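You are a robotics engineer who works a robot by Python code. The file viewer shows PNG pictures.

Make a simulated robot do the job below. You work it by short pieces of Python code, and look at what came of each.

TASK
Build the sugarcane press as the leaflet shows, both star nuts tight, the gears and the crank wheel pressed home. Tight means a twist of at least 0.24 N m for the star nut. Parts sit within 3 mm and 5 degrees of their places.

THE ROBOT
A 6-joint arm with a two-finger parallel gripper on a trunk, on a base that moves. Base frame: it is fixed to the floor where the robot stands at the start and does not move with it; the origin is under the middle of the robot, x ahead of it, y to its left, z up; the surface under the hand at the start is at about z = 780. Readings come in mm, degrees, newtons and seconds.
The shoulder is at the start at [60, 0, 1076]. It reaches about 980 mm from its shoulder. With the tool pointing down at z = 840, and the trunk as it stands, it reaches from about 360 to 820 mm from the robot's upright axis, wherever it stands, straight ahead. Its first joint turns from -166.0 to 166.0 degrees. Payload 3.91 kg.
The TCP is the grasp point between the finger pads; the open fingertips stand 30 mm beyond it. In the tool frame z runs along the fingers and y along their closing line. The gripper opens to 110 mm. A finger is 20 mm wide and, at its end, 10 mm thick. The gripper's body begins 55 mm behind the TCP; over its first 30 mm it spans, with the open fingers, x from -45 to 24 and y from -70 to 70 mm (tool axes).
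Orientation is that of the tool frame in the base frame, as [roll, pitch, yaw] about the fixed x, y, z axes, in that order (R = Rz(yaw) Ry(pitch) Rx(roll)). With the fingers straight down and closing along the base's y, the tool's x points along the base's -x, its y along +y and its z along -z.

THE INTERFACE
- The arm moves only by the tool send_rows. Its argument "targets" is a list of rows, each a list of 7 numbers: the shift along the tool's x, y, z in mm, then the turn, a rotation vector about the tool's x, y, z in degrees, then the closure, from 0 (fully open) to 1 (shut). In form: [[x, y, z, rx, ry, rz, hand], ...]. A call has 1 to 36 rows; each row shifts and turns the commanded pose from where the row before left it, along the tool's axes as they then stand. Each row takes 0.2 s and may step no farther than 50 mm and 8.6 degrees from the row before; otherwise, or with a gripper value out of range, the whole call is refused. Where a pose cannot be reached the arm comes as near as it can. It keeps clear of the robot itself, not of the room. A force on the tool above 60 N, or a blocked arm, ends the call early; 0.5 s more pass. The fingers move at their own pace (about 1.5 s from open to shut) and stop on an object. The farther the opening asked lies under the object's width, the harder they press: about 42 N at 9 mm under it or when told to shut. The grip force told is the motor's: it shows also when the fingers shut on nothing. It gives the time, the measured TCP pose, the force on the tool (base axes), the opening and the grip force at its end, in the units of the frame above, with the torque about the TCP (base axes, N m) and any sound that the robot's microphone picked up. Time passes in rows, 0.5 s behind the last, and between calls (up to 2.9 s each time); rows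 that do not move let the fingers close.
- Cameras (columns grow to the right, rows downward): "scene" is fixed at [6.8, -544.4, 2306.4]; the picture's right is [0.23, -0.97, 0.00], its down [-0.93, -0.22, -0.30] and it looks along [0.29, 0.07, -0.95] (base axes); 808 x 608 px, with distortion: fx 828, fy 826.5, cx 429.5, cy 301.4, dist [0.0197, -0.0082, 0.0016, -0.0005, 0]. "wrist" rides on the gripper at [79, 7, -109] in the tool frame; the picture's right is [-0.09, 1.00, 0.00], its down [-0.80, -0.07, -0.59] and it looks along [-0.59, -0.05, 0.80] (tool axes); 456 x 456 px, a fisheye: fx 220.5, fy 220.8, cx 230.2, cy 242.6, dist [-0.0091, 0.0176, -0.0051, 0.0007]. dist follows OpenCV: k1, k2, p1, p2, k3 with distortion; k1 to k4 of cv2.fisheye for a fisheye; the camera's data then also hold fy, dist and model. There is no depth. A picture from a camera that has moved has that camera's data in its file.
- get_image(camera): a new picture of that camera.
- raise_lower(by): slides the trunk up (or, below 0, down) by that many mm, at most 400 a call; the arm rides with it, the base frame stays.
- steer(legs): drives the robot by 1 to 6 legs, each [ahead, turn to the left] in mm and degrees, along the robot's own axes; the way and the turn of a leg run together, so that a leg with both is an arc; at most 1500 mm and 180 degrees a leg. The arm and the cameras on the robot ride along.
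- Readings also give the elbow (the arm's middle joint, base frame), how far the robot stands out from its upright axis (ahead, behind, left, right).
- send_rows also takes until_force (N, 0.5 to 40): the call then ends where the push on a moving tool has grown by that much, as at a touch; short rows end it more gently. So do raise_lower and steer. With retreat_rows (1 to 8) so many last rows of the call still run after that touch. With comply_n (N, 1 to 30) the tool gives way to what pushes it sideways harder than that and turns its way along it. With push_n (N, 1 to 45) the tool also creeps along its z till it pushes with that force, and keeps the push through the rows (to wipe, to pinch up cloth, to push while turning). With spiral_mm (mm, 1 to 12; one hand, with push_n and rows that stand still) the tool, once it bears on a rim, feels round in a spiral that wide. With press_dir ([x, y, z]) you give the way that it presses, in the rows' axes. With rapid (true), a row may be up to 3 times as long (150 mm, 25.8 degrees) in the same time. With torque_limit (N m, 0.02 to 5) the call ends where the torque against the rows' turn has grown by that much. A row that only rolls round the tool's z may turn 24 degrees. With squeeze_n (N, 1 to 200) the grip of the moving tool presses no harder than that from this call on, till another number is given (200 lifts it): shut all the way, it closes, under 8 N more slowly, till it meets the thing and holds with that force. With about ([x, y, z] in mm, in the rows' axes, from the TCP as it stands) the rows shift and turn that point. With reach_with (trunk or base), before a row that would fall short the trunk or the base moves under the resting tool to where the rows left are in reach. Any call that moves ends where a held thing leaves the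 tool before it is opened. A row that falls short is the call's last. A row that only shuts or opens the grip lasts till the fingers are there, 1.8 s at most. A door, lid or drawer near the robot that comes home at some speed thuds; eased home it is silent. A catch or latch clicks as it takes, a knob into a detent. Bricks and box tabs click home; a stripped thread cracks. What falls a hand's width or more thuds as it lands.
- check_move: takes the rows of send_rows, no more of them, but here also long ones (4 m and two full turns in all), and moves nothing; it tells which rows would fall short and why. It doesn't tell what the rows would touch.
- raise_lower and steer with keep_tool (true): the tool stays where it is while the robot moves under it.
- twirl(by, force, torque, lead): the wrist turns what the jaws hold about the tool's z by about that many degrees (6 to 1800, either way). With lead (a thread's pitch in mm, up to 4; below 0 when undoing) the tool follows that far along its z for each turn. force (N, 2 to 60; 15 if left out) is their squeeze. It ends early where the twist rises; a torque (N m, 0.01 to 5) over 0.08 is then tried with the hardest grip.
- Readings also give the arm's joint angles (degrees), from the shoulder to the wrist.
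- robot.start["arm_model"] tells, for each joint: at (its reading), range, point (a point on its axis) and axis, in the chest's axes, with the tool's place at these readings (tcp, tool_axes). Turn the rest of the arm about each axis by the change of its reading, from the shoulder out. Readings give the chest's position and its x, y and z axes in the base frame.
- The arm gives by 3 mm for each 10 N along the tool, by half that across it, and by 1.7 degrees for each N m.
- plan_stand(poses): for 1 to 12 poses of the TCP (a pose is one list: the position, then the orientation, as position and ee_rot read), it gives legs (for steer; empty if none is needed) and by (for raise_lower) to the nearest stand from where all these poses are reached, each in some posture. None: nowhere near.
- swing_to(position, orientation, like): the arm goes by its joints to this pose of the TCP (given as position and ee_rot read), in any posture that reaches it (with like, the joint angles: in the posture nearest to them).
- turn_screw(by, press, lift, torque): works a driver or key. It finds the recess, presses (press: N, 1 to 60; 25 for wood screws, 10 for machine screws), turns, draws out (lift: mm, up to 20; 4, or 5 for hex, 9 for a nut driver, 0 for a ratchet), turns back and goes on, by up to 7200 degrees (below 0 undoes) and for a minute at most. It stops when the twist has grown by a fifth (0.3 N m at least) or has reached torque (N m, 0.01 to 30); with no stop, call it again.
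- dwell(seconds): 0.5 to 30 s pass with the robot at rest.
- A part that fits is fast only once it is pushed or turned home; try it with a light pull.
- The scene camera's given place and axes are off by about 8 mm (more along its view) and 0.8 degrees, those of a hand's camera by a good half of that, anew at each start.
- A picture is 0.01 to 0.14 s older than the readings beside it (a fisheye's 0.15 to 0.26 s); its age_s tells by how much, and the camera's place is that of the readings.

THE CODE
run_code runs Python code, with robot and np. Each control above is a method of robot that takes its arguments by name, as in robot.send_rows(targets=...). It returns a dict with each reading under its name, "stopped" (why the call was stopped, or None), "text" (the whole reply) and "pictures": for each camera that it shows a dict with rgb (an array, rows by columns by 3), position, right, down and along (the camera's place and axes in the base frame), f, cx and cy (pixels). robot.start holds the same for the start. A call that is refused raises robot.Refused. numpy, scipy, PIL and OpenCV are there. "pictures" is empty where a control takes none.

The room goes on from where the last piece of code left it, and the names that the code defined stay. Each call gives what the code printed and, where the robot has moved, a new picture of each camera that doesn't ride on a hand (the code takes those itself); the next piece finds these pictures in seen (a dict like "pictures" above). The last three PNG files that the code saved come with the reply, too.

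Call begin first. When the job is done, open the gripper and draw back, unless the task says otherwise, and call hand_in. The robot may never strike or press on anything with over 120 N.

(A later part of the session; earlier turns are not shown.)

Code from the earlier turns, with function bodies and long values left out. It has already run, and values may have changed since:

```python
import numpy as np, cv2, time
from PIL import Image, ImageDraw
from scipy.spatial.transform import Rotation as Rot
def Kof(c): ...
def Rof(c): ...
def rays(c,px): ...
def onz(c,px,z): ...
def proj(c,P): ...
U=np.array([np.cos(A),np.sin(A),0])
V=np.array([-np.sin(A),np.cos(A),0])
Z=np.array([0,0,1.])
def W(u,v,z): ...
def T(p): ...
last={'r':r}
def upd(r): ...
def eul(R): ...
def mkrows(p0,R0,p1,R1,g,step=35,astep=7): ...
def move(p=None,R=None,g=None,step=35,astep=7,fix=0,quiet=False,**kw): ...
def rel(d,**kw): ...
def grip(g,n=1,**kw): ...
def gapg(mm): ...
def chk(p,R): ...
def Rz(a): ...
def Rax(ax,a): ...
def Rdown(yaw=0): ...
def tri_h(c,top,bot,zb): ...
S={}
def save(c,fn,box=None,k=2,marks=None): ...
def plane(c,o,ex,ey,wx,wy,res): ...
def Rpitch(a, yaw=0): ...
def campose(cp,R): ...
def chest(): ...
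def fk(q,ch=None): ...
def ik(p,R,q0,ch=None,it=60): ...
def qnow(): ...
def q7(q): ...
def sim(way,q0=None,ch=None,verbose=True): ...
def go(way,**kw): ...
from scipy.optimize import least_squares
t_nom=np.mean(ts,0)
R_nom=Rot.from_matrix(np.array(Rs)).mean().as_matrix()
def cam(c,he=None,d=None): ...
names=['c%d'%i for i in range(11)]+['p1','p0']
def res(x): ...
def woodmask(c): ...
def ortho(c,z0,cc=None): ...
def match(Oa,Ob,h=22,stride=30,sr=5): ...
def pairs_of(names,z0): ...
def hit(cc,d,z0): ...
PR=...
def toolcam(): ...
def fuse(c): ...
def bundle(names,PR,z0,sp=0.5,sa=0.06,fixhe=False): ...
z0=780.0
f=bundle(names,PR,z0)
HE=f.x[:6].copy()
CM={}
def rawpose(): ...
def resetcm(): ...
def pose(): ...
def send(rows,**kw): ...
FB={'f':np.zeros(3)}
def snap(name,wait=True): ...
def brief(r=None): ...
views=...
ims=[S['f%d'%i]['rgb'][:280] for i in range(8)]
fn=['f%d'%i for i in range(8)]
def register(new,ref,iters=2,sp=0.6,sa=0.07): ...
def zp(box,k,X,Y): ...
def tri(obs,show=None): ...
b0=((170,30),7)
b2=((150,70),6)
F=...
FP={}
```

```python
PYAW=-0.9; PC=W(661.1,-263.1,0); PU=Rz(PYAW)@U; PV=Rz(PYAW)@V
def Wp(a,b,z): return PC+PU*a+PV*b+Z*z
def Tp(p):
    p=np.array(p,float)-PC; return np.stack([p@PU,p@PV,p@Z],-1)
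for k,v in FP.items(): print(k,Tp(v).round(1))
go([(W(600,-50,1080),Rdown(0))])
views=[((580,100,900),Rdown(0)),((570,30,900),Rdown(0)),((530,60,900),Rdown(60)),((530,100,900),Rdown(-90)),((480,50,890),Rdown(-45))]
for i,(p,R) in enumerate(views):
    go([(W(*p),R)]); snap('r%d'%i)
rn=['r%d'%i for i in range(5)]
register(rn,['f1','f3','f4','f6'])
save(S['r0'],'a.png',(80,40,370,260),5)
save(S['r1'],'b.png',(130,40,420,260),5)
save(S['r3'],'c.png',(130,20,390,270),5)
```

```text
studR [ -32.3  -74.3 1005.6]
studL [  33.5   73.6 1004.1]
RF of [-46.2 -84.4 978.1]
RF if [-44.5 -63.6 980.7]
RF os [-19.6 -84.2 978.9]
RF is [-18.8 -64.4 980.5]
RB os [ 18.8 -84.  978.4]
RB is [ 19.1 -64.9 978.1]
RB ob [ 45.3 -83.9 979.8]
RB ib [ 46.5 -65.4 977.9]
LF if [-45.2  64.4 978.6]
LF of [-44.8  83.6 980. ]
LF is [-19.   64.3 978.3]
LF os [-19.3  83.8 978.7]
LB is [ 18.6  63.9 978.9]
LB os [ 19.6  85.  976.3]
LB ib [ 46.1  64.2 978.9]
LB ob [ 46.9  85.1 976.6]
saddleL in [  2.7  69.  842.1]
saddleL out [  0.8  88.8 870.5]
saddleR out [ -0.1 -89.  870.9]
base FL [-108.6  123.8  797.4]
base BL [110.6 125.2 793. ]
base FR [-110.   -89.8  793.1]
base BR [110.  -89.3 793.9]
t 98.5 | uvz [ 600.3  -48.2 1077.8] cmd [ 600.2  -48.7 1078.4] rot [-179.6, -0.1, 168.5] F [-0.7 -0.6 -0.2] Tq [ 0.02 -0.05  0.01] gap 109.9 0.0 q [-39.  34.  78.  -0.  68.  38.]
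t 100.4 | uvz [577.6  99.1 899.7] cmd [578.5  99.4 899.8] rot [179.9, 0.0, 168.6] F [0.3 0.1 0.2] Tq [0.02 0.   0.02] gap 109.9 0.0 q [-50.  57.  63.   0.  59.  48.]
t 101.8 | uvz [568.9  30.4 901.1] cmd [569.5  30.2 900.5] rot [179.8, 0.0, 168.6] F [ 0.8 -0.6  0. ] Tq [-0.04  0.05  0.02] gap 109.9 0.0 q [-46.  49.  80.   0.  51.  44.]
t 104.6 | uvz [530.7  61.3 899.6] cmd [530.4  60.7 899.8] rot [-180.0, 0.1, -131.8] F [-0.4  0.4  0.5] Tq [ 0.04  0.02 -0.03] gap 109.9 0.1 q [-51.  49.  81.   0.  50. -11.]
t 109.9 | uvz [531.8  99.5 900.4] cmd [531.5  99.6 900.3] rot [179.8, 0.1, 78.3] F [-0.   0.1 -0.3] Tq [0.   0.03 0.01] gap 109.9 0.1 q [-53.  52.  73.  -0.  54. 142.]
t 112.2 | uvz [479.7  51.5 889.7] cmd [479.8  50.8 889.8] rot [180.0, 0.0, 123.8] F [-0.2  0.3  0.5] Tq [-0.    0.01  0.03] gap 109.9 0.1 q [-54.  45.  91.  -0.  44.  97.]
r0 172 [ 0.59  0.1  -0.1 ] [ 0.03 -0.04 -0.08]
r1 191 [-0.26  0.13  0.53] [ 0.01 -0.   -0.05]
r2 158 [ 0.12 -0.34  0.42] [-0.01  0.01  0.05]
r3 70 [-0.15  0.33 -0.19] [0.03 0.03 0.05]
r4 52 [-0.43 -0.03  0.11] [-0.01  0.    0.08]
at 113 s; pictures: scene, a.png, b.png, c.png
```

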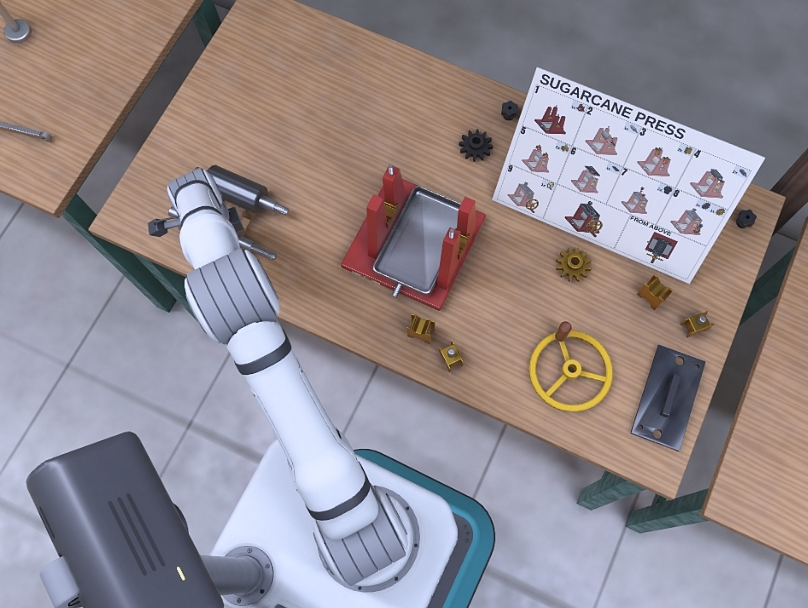

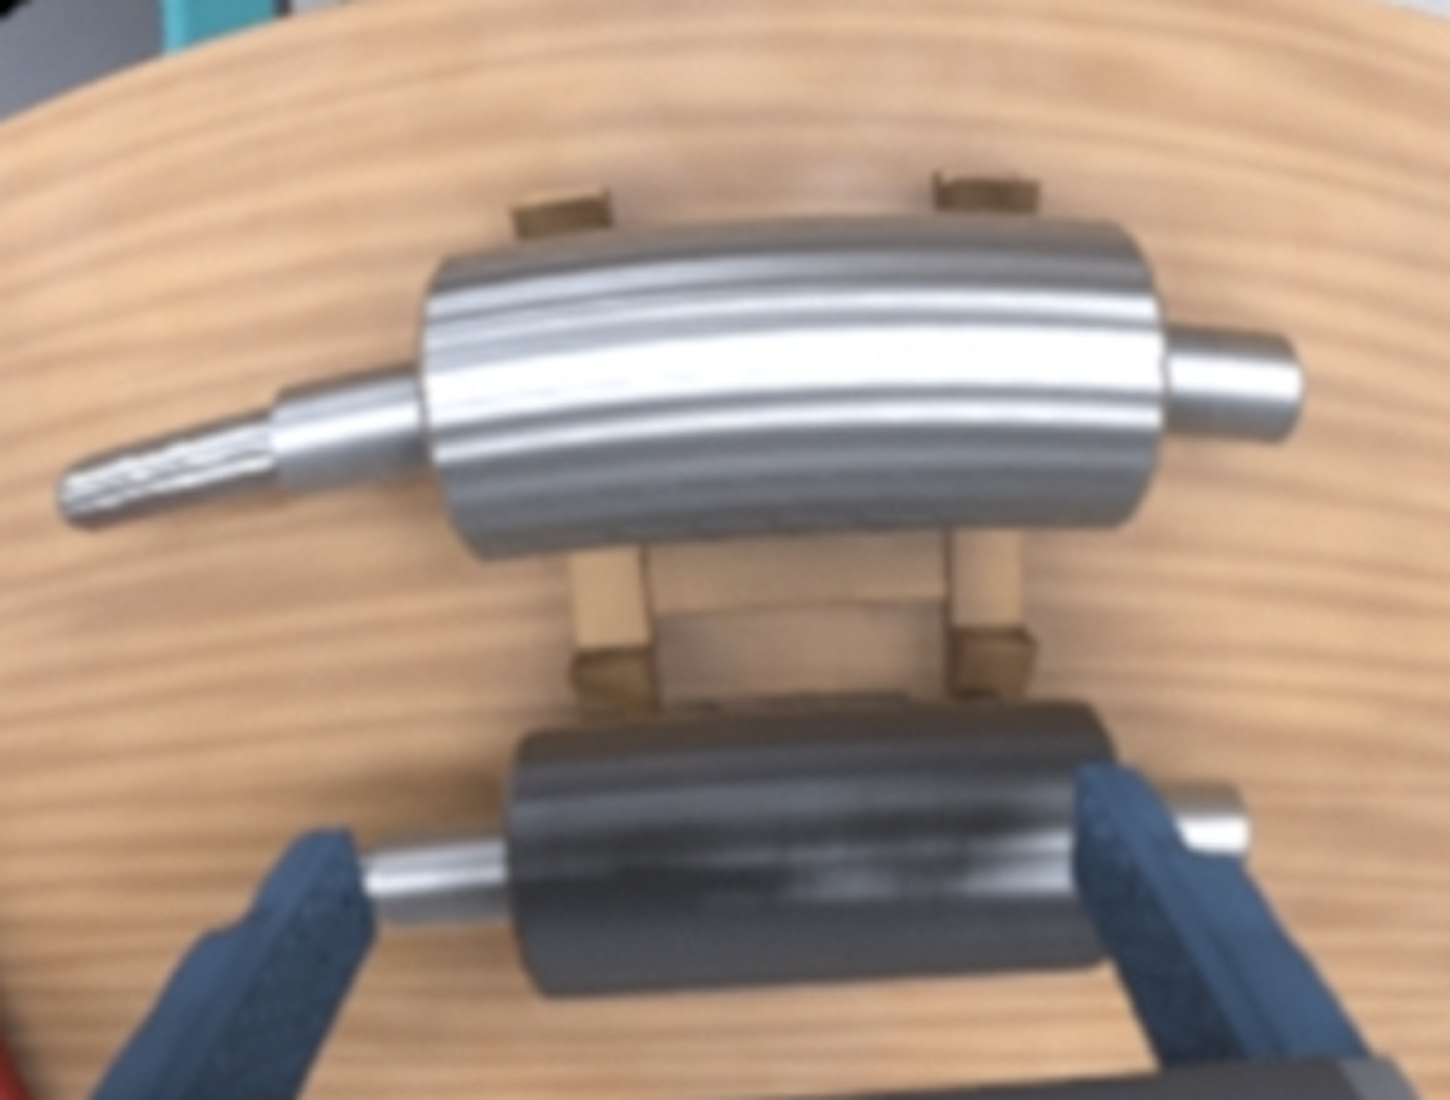

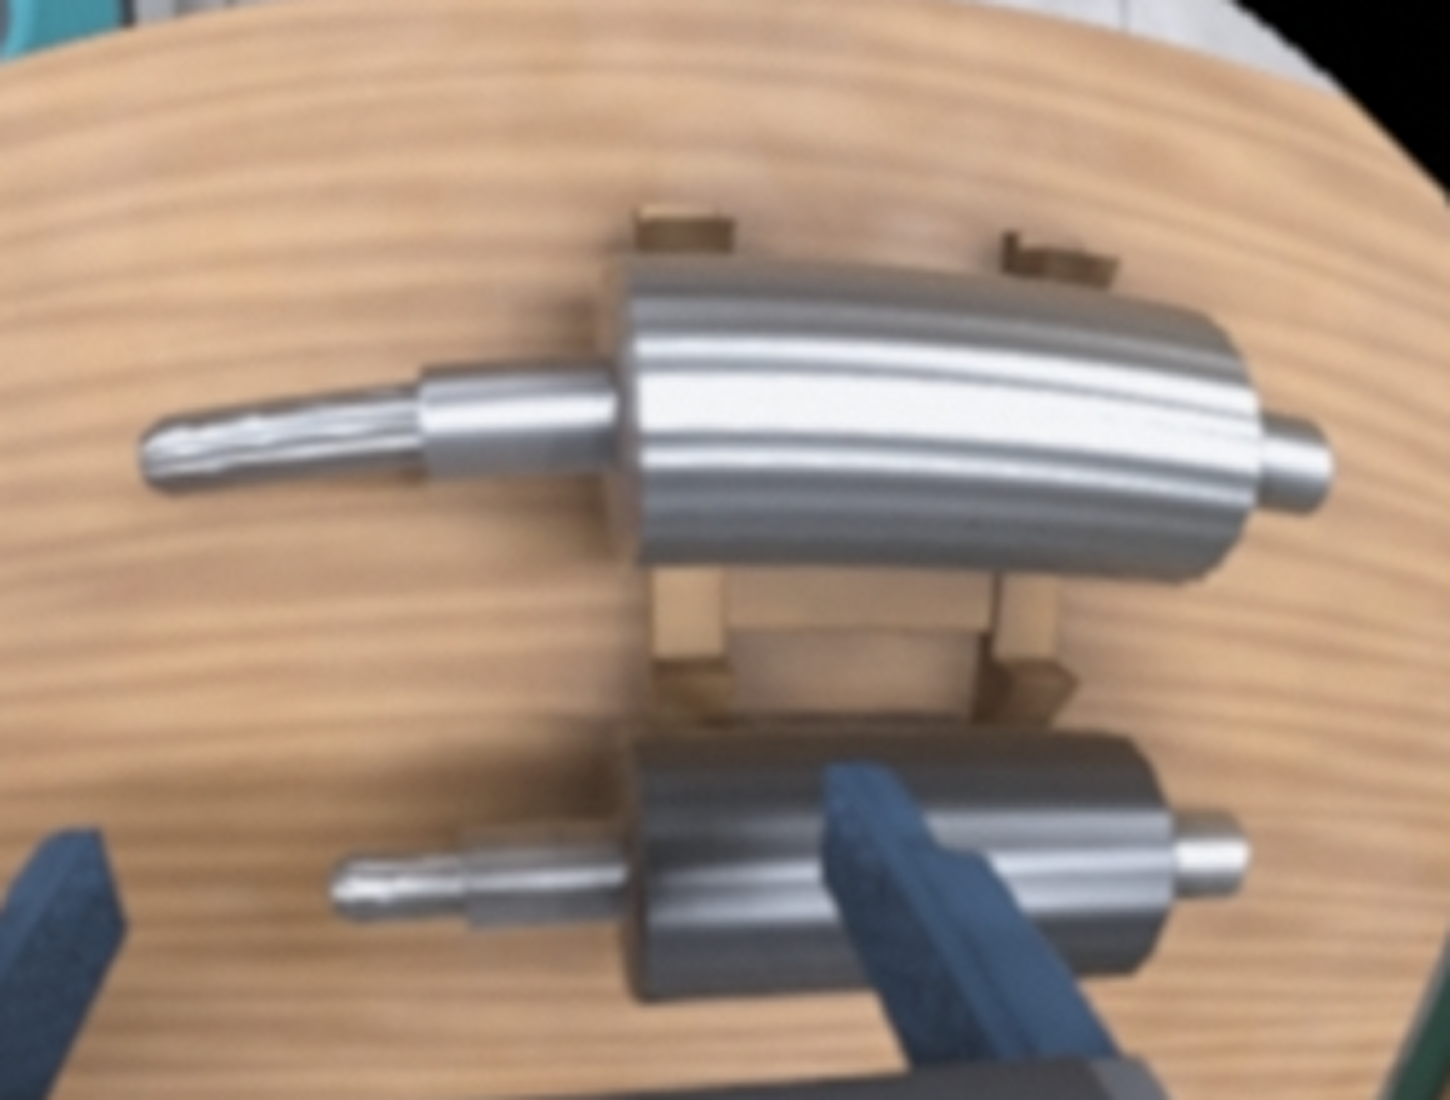

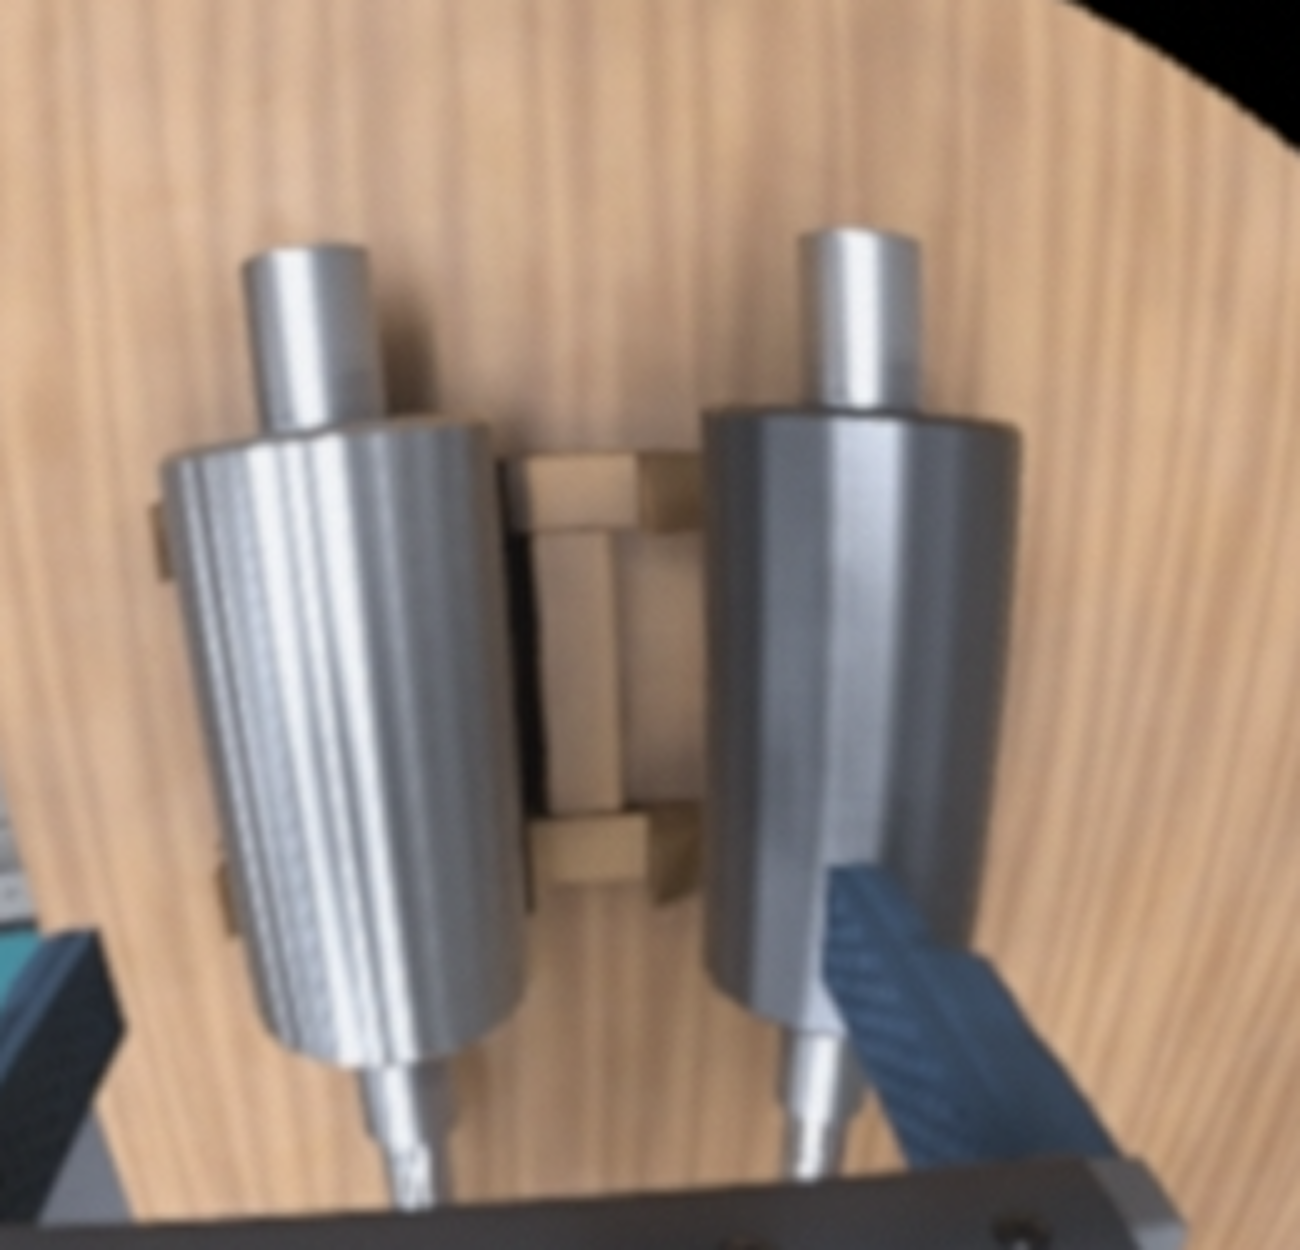

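```python
B={'r0':((80,40),5),'r1':((130,40),5),'r3':((130,20),5)}
def raysB(n,pts):
    c=cam(S[n]); return c['position'],rays(c,[zp(*B[n],*p) for p in pts])
def fitcyl(groups,x0):
    def res(x):
        p=W(x[0],130,x[2]); a=Rz(x[1])@V; o=[]
        for gi,g in enumerate(groups):
            for n,pts in g.items():
                c,d=raysB(n,pts); nn=np.cross(d,a); nn/=np.linalg.norm(nn,axis=1)[:,None]
                o.append(np.abs(nn@(p-c))-x[3+gi])
        return np.concatenate(o)
    f=least_squares(res,x0); print(f.x,np.abs(f.fun).max()); return f.x
xl=fitcyl([{'r0':[(460,256),(800,220),(1110,222),(490,561),(800,534),(1110,526)],'r1':[(650,258),(900,266),(1180,306),(650,566),(900,568),(1170,583)],'r3':[(165,480),(215,780),(262,1010),(497,450),(520,750),(527,970)]},
{'r0':[(290,391),(400,368),(295,485),(420,472),(1200,329),(1270,334),(1200,438),(1270,442)],'r1':[(440,368),(590,365),(440,478),(590,474)],'r3':[(246,275),(262,410),(370,260),(385,400)]},
{'r0':[(100,457),(250,413),(110,527),(260,490)],'r1':[(180,415),(400,385),(180,492),(400,468)]}],[502,0,820,27,10,7])
xd=fitcyl([{'r0':[(545,731),(800,712),(1070,703),(560,997),(800,985),(1090,966)],'r1':[(660,738),(900,733),(1120,736),(660,1001),(880,992),(1120,974)],'r3':[(703,430),(704,700),(704,950),(1020,450),(1003,700),(982,900)]},
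{'r0':[(400,840),(490,833),(400,925),(490,918)],'r1':[(480,832),(610,828),(480,927),(610,920),(1190,812),(1190,897)],'r3':[(801,250),(805,390),(919,250),(920,390)]},
{'r1':[(370,853),(450,850),(370,919),(450,919)]}],[590,0,820,27,10,7])
def along(x,n,pt,r):
    p=W(x[0],130,x[2]); a=Rz(x[1])@V; c,d=raysB(n,[pt]); d=d[0]
    w=c-p; wp=w-(w@a)*a; dp=d-(d@a)*a
    A_,B_,C_=dp@dp,2*wp@dp,wp@wp-r*r; t=(-B_-np.sqrt(max(0,B_*B_-4*A_*C_)))/(2*A_)
    return round(130+(w+t*d)@a,1)
print('light: body -',along(xl,'r0',(422,395),xl[3]),along(xl,'r1',(636,405),xl[3]),along(xl,'r3',(400,1065),xl[3]),' body +',along(xl,'r0',(1166,370),xl[3]),along(xl,'r1',(1260,450),xl[3]),along(xl,'r3',(320,432),xl[3]),'end +',along(xl,'r0',(1303,385),xl[4]),along(xl,'r3',(305,245),xl[4]),'step',along(xl,'r0',(272,440),xl[4]),along(xl,'r1',(418,420),xl[4]),'tip',along(xl,'r0',(55,495),4),along(xl,'r1',(138,455),4))
print('dark: body -',along(xd,'r0',(507,870),xd[3]),along(xd,'r1',(645,870),xd[3]),along(xd,'r3',(820,1032),xd[3]),' body +',along(xd,'r1',(1174,860),xd[3]),along(xd,'r3',(860,414),xd[3]),'end +',along(xd,'r0',(1251,830),xd[4]),along(xd,'r3',(860,229),xd[4]),'step',along(xd,'r1',(465,880),xd[4]),'tip',along(xd,'r1',(330,887),4))
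```

```text
[514.12  -1.   816.67  28.75  10.2    7.49] 2.0952751346888885
[607.77  -0.84 819.34  27.87   9.7    7.09] 1.573441385300665
light: body - 61.9 62.6 61.1  body + 176.7 176.8 176.0 end + 210.4 209.0 step 27.6 27.8 tip -25.5 -24.0
dark: body - 60.3 61.3 61.5  body + 173.6 174.3 end + 207.9 207.2 step 26.8 tip -1.8
at 113 s; pictures: none, as the robot has not moved
```

```python
def fine(p,R,n=2,tol=0.3,**kw):
    for k in range(n):
        p0,R0=pose()
        if np.linalg.norm(p-p0)<tol and np.degrees(Rot.from_matrix(R0.T@R).magnitude())<0.1: break
        move(p,R,quiet=True,**kw)
    brief()
RR=Rdown(90+PYAW)
go([(W(514,118,910),Rdown(20)),(W(514,118,900),RR)],g=gapg(80))
fine(W(514,118,900),RR)
c=snap('r5')
def ortho_uv(c,z,ur,vr,res,grid=10,fr=None):
    o,eu,ev=fr or (np.zeros(3),U,V)
    im=plane(c,o+Z*z,-ev,-eu,(-vr[1],-vr[0]),(-ur[1],-ur[0]),res).copy()
    for u in range(int(np.ceil(ur[0]/grid))*grid,int(ur[1])+1,grid):
        for v in range(int(np.ceil(vr[0]/grid))*grid,int(vr[1])+1,grid):
            cv2.drawMarker(im,(int(round((vr[1]-v)/res)),int(round((ur[1]-u)/res))),(0,255,0),cv2.MARKER_CROSS,5,1)
        if u%(2*grid)==0: cv2.putText(im,str(u),(2,int((ur[1]-u)/res)+4),0,0.45,(255,255,255),1)
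    for v in range(int(np.ceil(vr[0]/grid))*grid,int(vr[1])+1,grid):
        if v%(2*grid)==0: cv2.putText(im,str(v),(int((vr[1]-v)/res)-14,12),0,0.45,(255,255,255),1)
    return im
def put(fn,*ims,ax=0):
    Image.fromarray(np.concatenate(ims,ax)).save(fn)
put('a.png',ortho_uv(c,818,(460,650),(-40,220),0.2))
```

```text
t 115.1 | uvz [514.4 116.6 908.9] cmd [514.2 117.2 909.3] rot [180.0, -0.4, -171.3] F [0.7 0.2 0.1] Tq [ 0.   -0.01 -0.01] gap 80.0 0.0 q [-55.  52.  72.   0.  56.  33.]
t 117.6 | uvz [515.7 117.9 900.8] cmd [515.  117.9 900.5] rot [180.0, 0.2, -102.5] F [-0.7 -0.1  0.2] Tq [ 0.03 -0.    0.  ] gap 80.0 0.0 q [-55.  53.  72.   0.  55. -36.]
t 118.5 | uvz [514.9 118.1 900.5] cmd [514.2 118.  900.1] rot [-179.7, -0.2, -102.6] F [-0.9 -0.6  0.1] Tq [-0.04  0.01  0.02] gap 80.0 0.1 q [-55.  53.  72.  -0.  55. -35.]
at 119 s; pictures: scene, a.png
```

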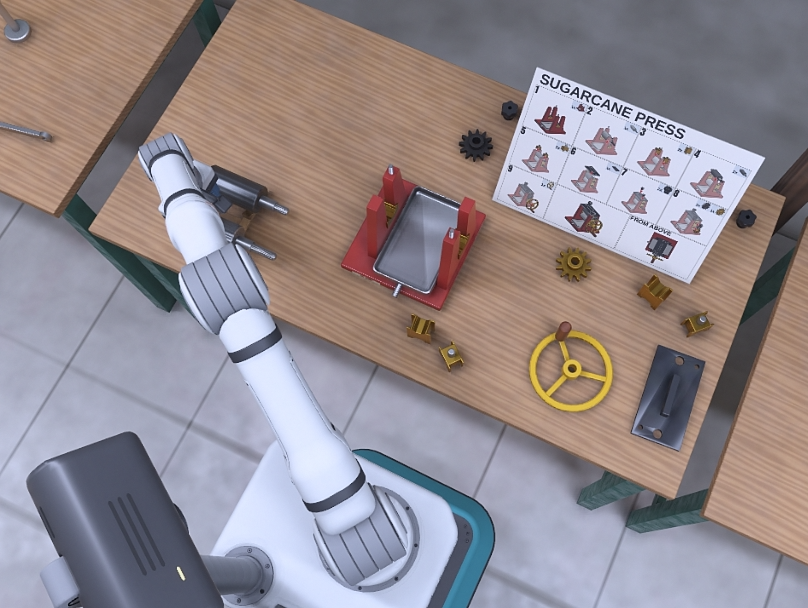

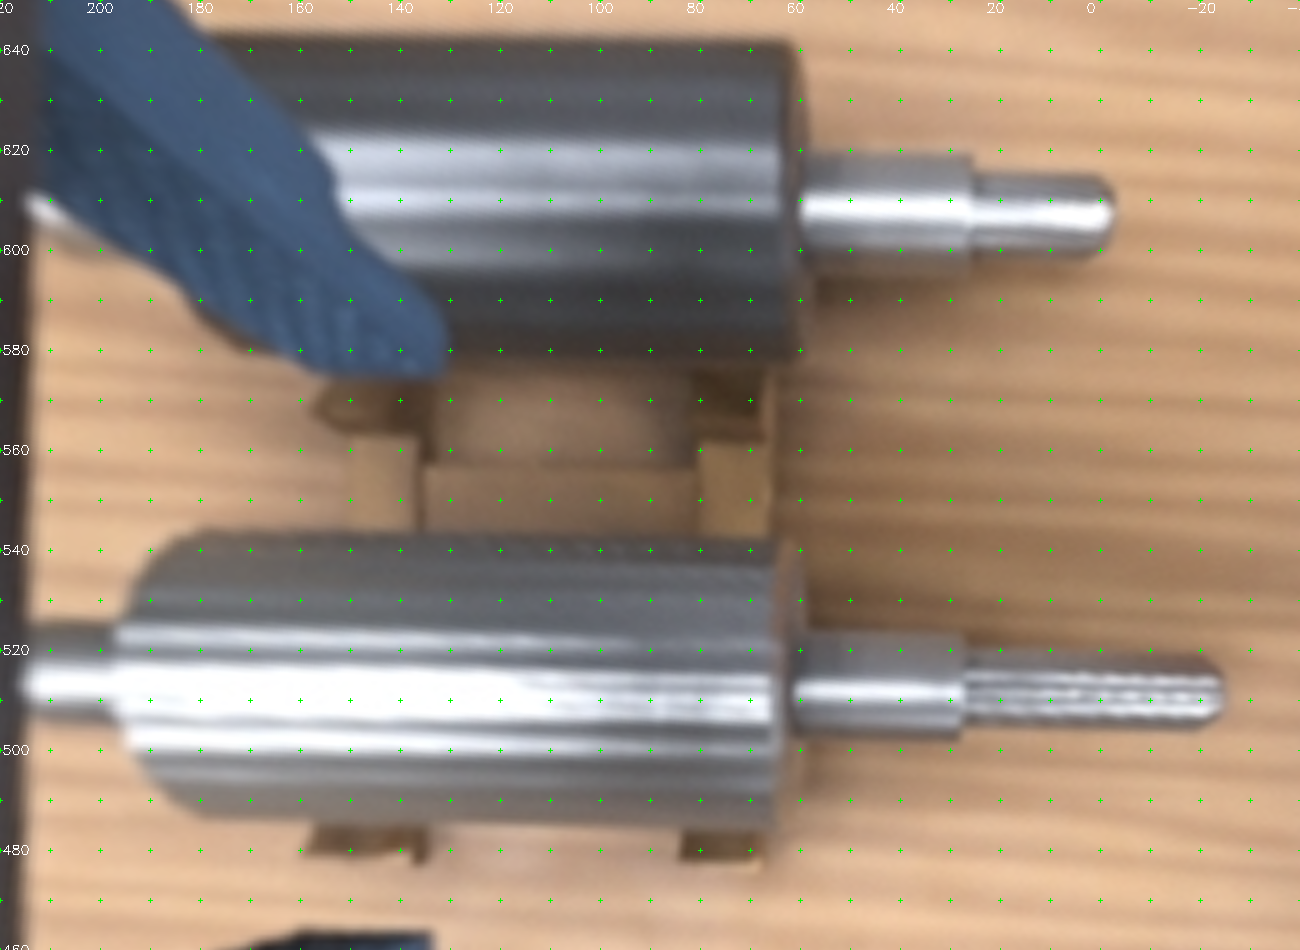

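```python
r=move(W(514.2,118,835),RR,step=8,until_force=6)
if not r['stopped']:
    fine(W(514.2,118,835),RR)
    grip(1.0); r=upd(robot.dwell(seconds=0.5)); brief()
    c=snap('r6')
    rel((0,0,8),step=4); r=upd(robot.dwell(seconds=0.5)); brief()
    rel((0,0,40),step=10); c=snap('r7'); brief()
    save(S['r7'],'a.png',(90,0,370,270),4)
```

```text
t 122.1 | uvz [513.6 119.5 834.9] cmd [514.  118.4 835. ] rot [-179.8, -0.2, -102.6] F [0.3 0.1 0.1] Tq [-0.01  0.01  0.02] gap 80.0 0.0 q [-55.  59.  72.  -0.  50. -35.]
t 122.6 | uvz [514.2 118.1 835. ] cmd [514.2 118.  835. ] rot [180.0, 0.3, -102.1] F [ 0.4  0.8 -0.8] Tq [ 0.03  0.02 -0.01] gap 80.0 0.1 q [-55.  59.  72.   0.  49. -36.]
t 123.8 | uvz [513.7 118.3 834.9] cmd [514.2 118.  835. ] rot [179.9, 0.3, -102.1] F [-1.1  1.   0.2] Tq [0. 0. 0.] gap 57.4 41.8 q [-55.  59.  72.   0.  49. -36.]
t 124.3 | uvz [513.7 118.3 834.9] cmd [514.2 118.  835. ] rot [179.9, 0.3, -102.1] F [-1.5  2.   0.4] Tq [ 0.    0.   -0.01] gap 57.4 41.9 q [-55.  59.  72.   0.  49. -36.]
t 125.7 | uvz [514.7 118.6 836.8] cmd [514.2 118.  842.9] rot [179.8, 0.2, -102.1] F [ -0.5   0.1 -14.7] Tq [ 0.02 -0.03 -0.01] gap 57.4 41.8 q [-55.  58.  72.   0.  50. -36.]
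t 126.2 | uvz [515.4 118.2 836.1] cmd [514.2 118.  842.9] rot [179.9, 0.3, -102.1] F [  0.3   0.1 -14.8] Tq [ 0.04 -0.01 -0.02] gap 57.4 41.7 q [-55.  58.  72.   0.  50. -36.]
   !! off the command by [ 1.03 -0.51  4.88]
t 128.3 | uvz [515.4 117.5 883.4] cmd [514.3 118.  883.1] rot [179.9, 0.3, -102.1] F [  1.2  -0.2 -14.7] Tq [0.05 0.02 0.01] gap 57.4 41.5 q [-55.  54.  73.   0.  53. -36.]
t 128.8 | uvz [513.2 118.5 883.3] cmd [514.3 118.  883.1] rot [179.9, 0.3, -102.1] F [  0.2   0.3 -15. ] Tq [ 0.03 -0.01  0.01] gap 57.4 42.3 q [-55.  54.  72.   0.  53. -36.]
at 129 s; pictures: scene, a.png
```

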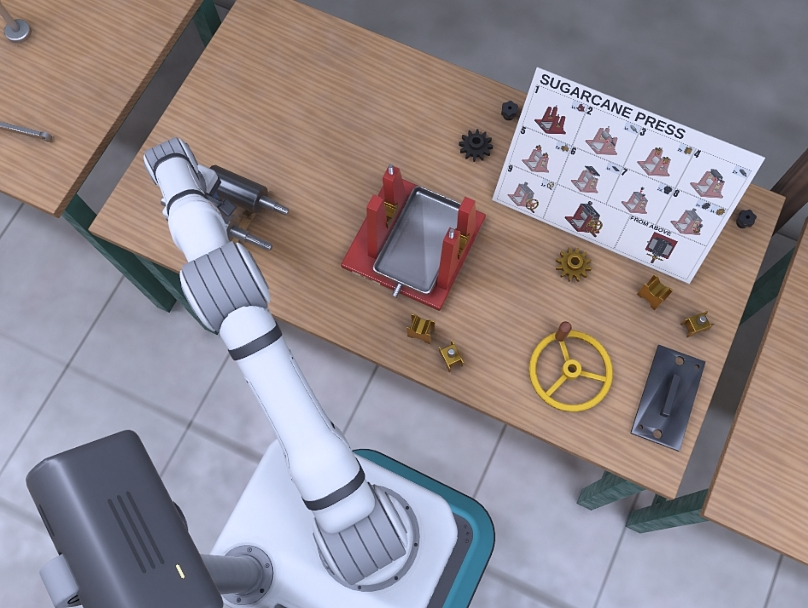

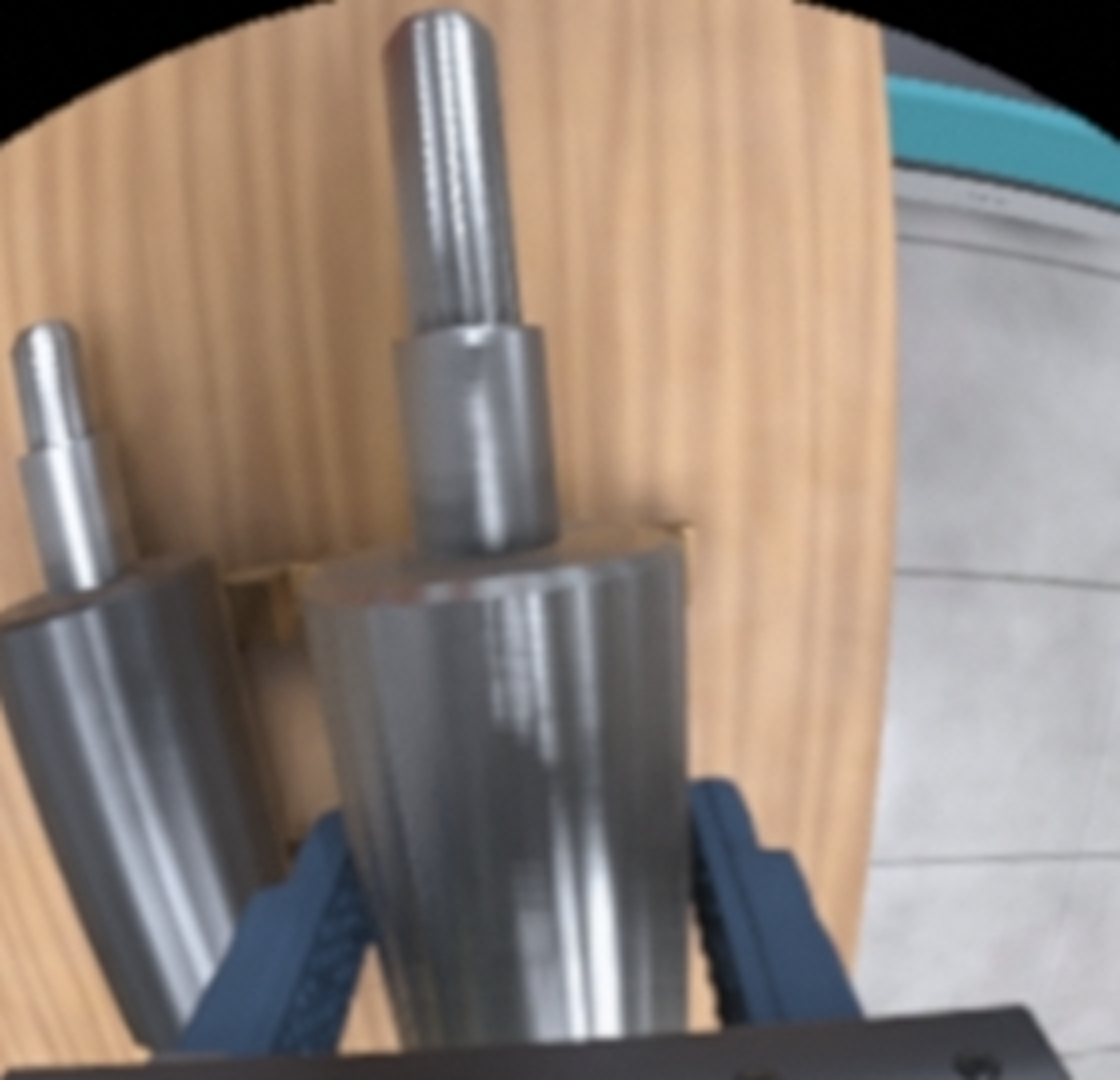

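```python
FB['f']=np.array([0,0,-14.8])
go([(W(530,100,1080),RR),(Wp(0,0,1080),RR)],step=25)
go([(Wp(0,0,1020),RR)],step=10,until_force=5)
fine(Wp(0,0,1020),RR)
c=snap('i1'); brief()
PF=(PC,PU,PV)
save(c,'a.png',(90,0,370,270),4,proj(c,[FP[k] for k in FP if k[0]=='R']))
put('b.png',ortho_uv(c,1003,(-60,60),(-160,20),0.15,fr=PF))
```

```text
t 130.9 | uvz [ 530.8  100.4 1078.1] cmd [ 530.4  100.2 1079.1] rot [179.8, 0.0, -102.3] F [ -0.    0.7 -14.9] Tq [ 0.04 -0.06 -0.03] gap 57.4 41.6 q [-53.  42.  63.   0.  74. -38.]
t 134.6 | uvz [ 662.8 -262.6 1081.1] cmd [ 662.4 -262.8 1080.8] rot [179.8, 0.1, -102.3] F [ -0.7   0.4 -14.2] Tq [ 0.05 -0.02  0.02] gap 57.4 41.8 q [-18.  27.  88.   0.  64. -74.]
t 137.5 | uvz [ 660.1 -264.7 1020.5] cmd [ 660.7 -263.8 1020.2] rot [-179.5, -0.1, -102.3] F [ -0.8   0.4 -13.7] Tq [ 0.03  0.04 -0.05] gap 57.4 42.0 q [-18.  30.  94.  -0.  56. -73.]
t 138.3 | uvz [ 660.7 -265.  1020. ] cmd [ 661.  -263.6 1020. ] rot [179.6, 0.2, -102.3] F [  0.6  -0.2 -14.7] Tq [ 0.07 -0.01  0.  ] gap 57.4 41.6 q [-17.  31.  93.   0.  56. -74.]
t 138.8 | uvz [ 660.6 -265.  1020.2] cmd [ 661.  -263.6 1020. ] rot [179.6, 0.2, -102.3] F [ -0.1   0.2 -15.3] Tq [ 0.03  0.01 -0.03] gap 57.4 41.4 q [-17.  31.  93.   0.  56. -74.]
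at 139 s; pictures: scene, a.png, b.png
```

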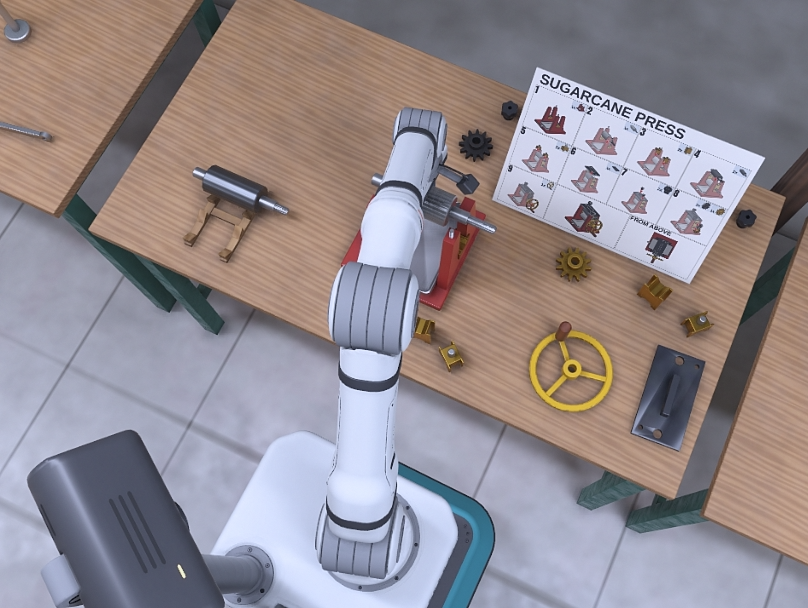

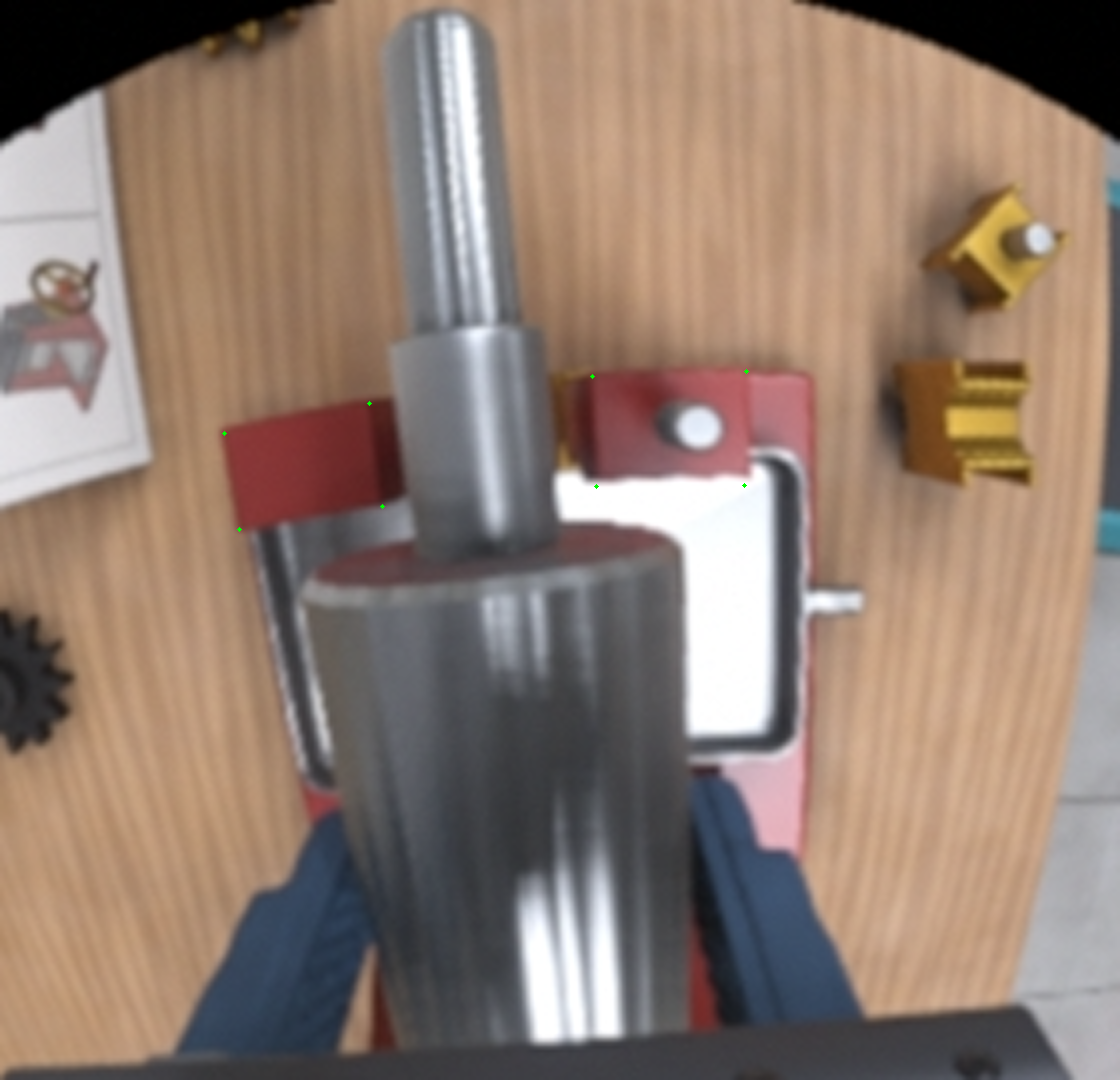

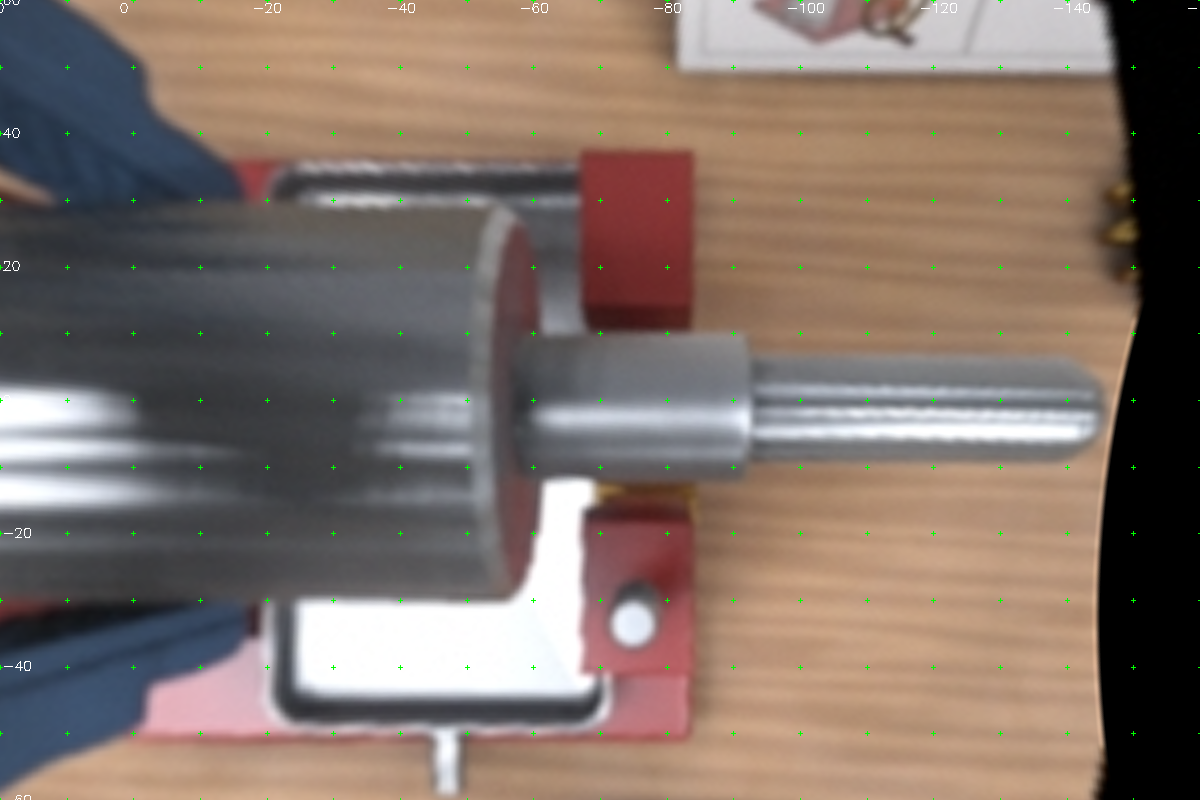

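```python
r=move(Wp(0.3,0.3,930),RR,step=10,until_force=5)
c=snap('i2'); brief()
put('a.png',ortho_uv(c,913,(-60,60),(-160,20),0.15,fr=PF))
if not r['stopped']:
    r=move(Wp(0.3,0.3,890),RR,step=2,until_force=5)
    c=snap('i3'); brief()
    put('b.png',ortho_uv(c,pose()[0][2]-17,(-60,60),(-160,20),0.15,fr=PF))
```

```text
t 142.8 | uvz [ 660.2 -263.2  930.5] cmd [ 661.1 -262.9  930.1] rot [179.8, -0.3, -102.3] F [ -0.3  -0.1 -14.8] Tq [0.03 0.04 0.02] gap 57.4 41.7 q [-18.  38.  97.  -0.  46. -73.]
t 143.3 | uvz [ 660.1 -263.3  931. ] cmd [ 661.1 -262.9  930.1] rot [179.8, -0.2, -102.3] F [ -0.    0.2 -15. ] Tq [0.05 0.02 0.  ] gap 57.4 41.5 q [-18.  38.  97.  -0.  46. -73.]
t 146.2 | uvz [ 659.8 -261.9  912.8] cmd [ 660.9 -262.6  912.7] rot [179.8, -0.3, -102.2] F [  0.2  -3.3 -14.6] Tq [-0.02 -0.01  0.07] gap 57.4 41.5 q [-18.  39.  97.  -0.  44. -73.]
   >> stopped in row 12: the force on the tool changed by as much as was asked; the commanded pose now lies on the row's line, as far along as the tool got
t 146.7 | uvz [ 660.  -261.9  912.7] cmd [ 660.9 -262.6  912.7] rot [179.7, -0.2, -102.0] F [ -0.3  -3.1 -14. ] Tq [-0.01  0.04  0.09] gap 57.4 41.8 q [-18.  40.  97.  -0.  44. -73.]
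at 147 s; pictures: scene, a.png, b.png
```

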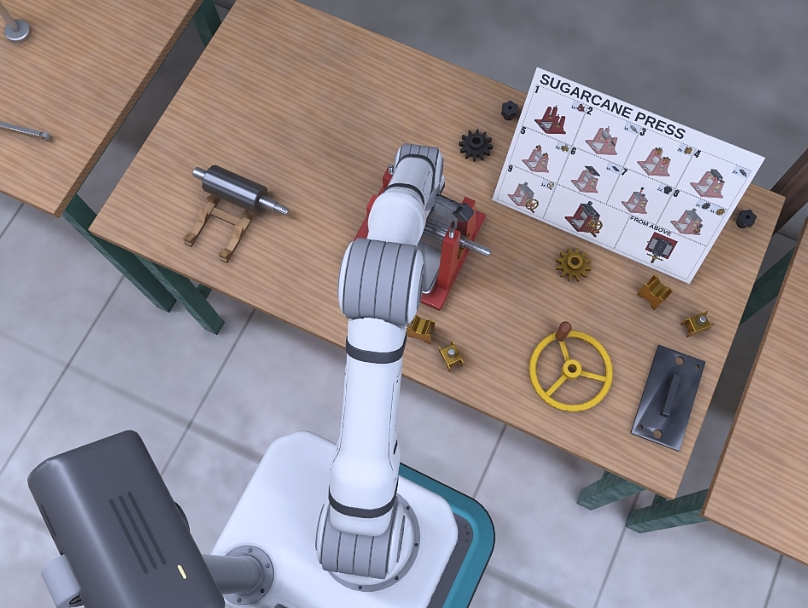

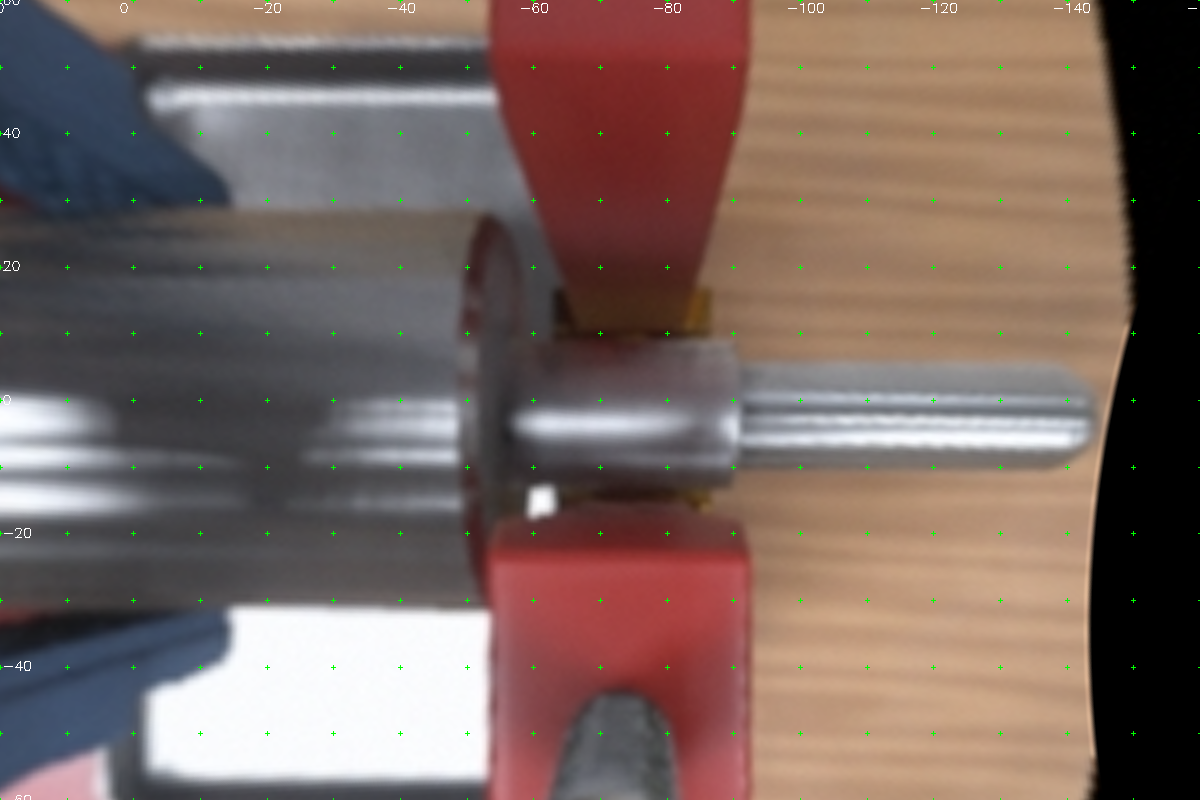

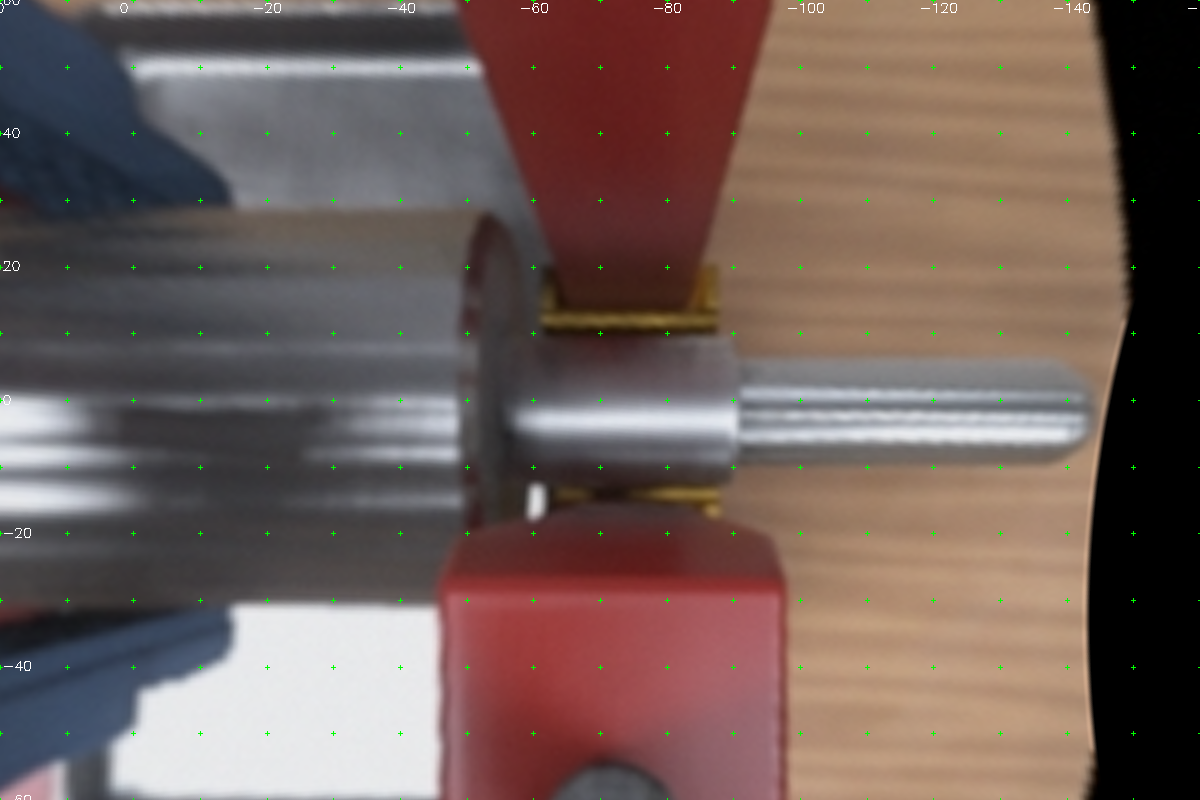

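```python
p,R=pose(); move(p-2.0*PV+0.5*PU,RR,step=1); r=upd(robot.dwell(seconds=0.5)); brief()
p,R=pose()
r=move(p-Z*22,RR,step=2,until_force=5)
c=snap('i4'); brief()
put('b.png',ortho_uv(c,pose()[0][2]-17,(-60,60),(-160,20),0.15,fr=PF))
```

```text
t 147.5 | uvz [ 659.8 -263.8  911.7] cmd [ 661.1 -264.4  912.2] rot [179.8, -0.2, -102.3] F [ -1.1   0.5 -15.7] Tq [ 0.03 -0.01 -0.01] gap 57.4 41.7 q [-18.  40.  97.  -0.  44. -73.]
t 148.0 | uvz [ 659.9 -263.9  911.6] cmd [ 661.1 -264.4  912.2] rot [179.8, -0.2, -102.3] F [ -0.    0.2 -14.8] Tq [ 0.04 -0.   -0.01] gap 57.4 41.9 q [-18.  40.  97.  -0.  44. -73.]
t 150.3 | uvz [ 662.5 -264.6  900.1] cmd [ 661.3 -264.5  900.1] rot [179.8, -0.2, -102.2] F [  0.1  -0.1 -12. ] Tq [ 0.04 -0.01  0.04] gap 57.4 41.6 q [-18.  41.  97.  -0.  42. -74.]
   >> stopped in row 9: the force on the tool changed by as much as was asked; the commanded pose now lies on the row's line, as far along as the tool got
t 150.8 | uvz [ 662.5 -264.7  900.1] cmd [ 661.3 -264.5  900.1] rot [179.8, -0.2, -102.2] F [  0.5   0.2 -12.9] Tq [0.07 0.   0.07] gap 57.4 41.3 q [-18.  41.  97.  -0.  42. -73.]
at 151 s; pictures: scene, b.png
```

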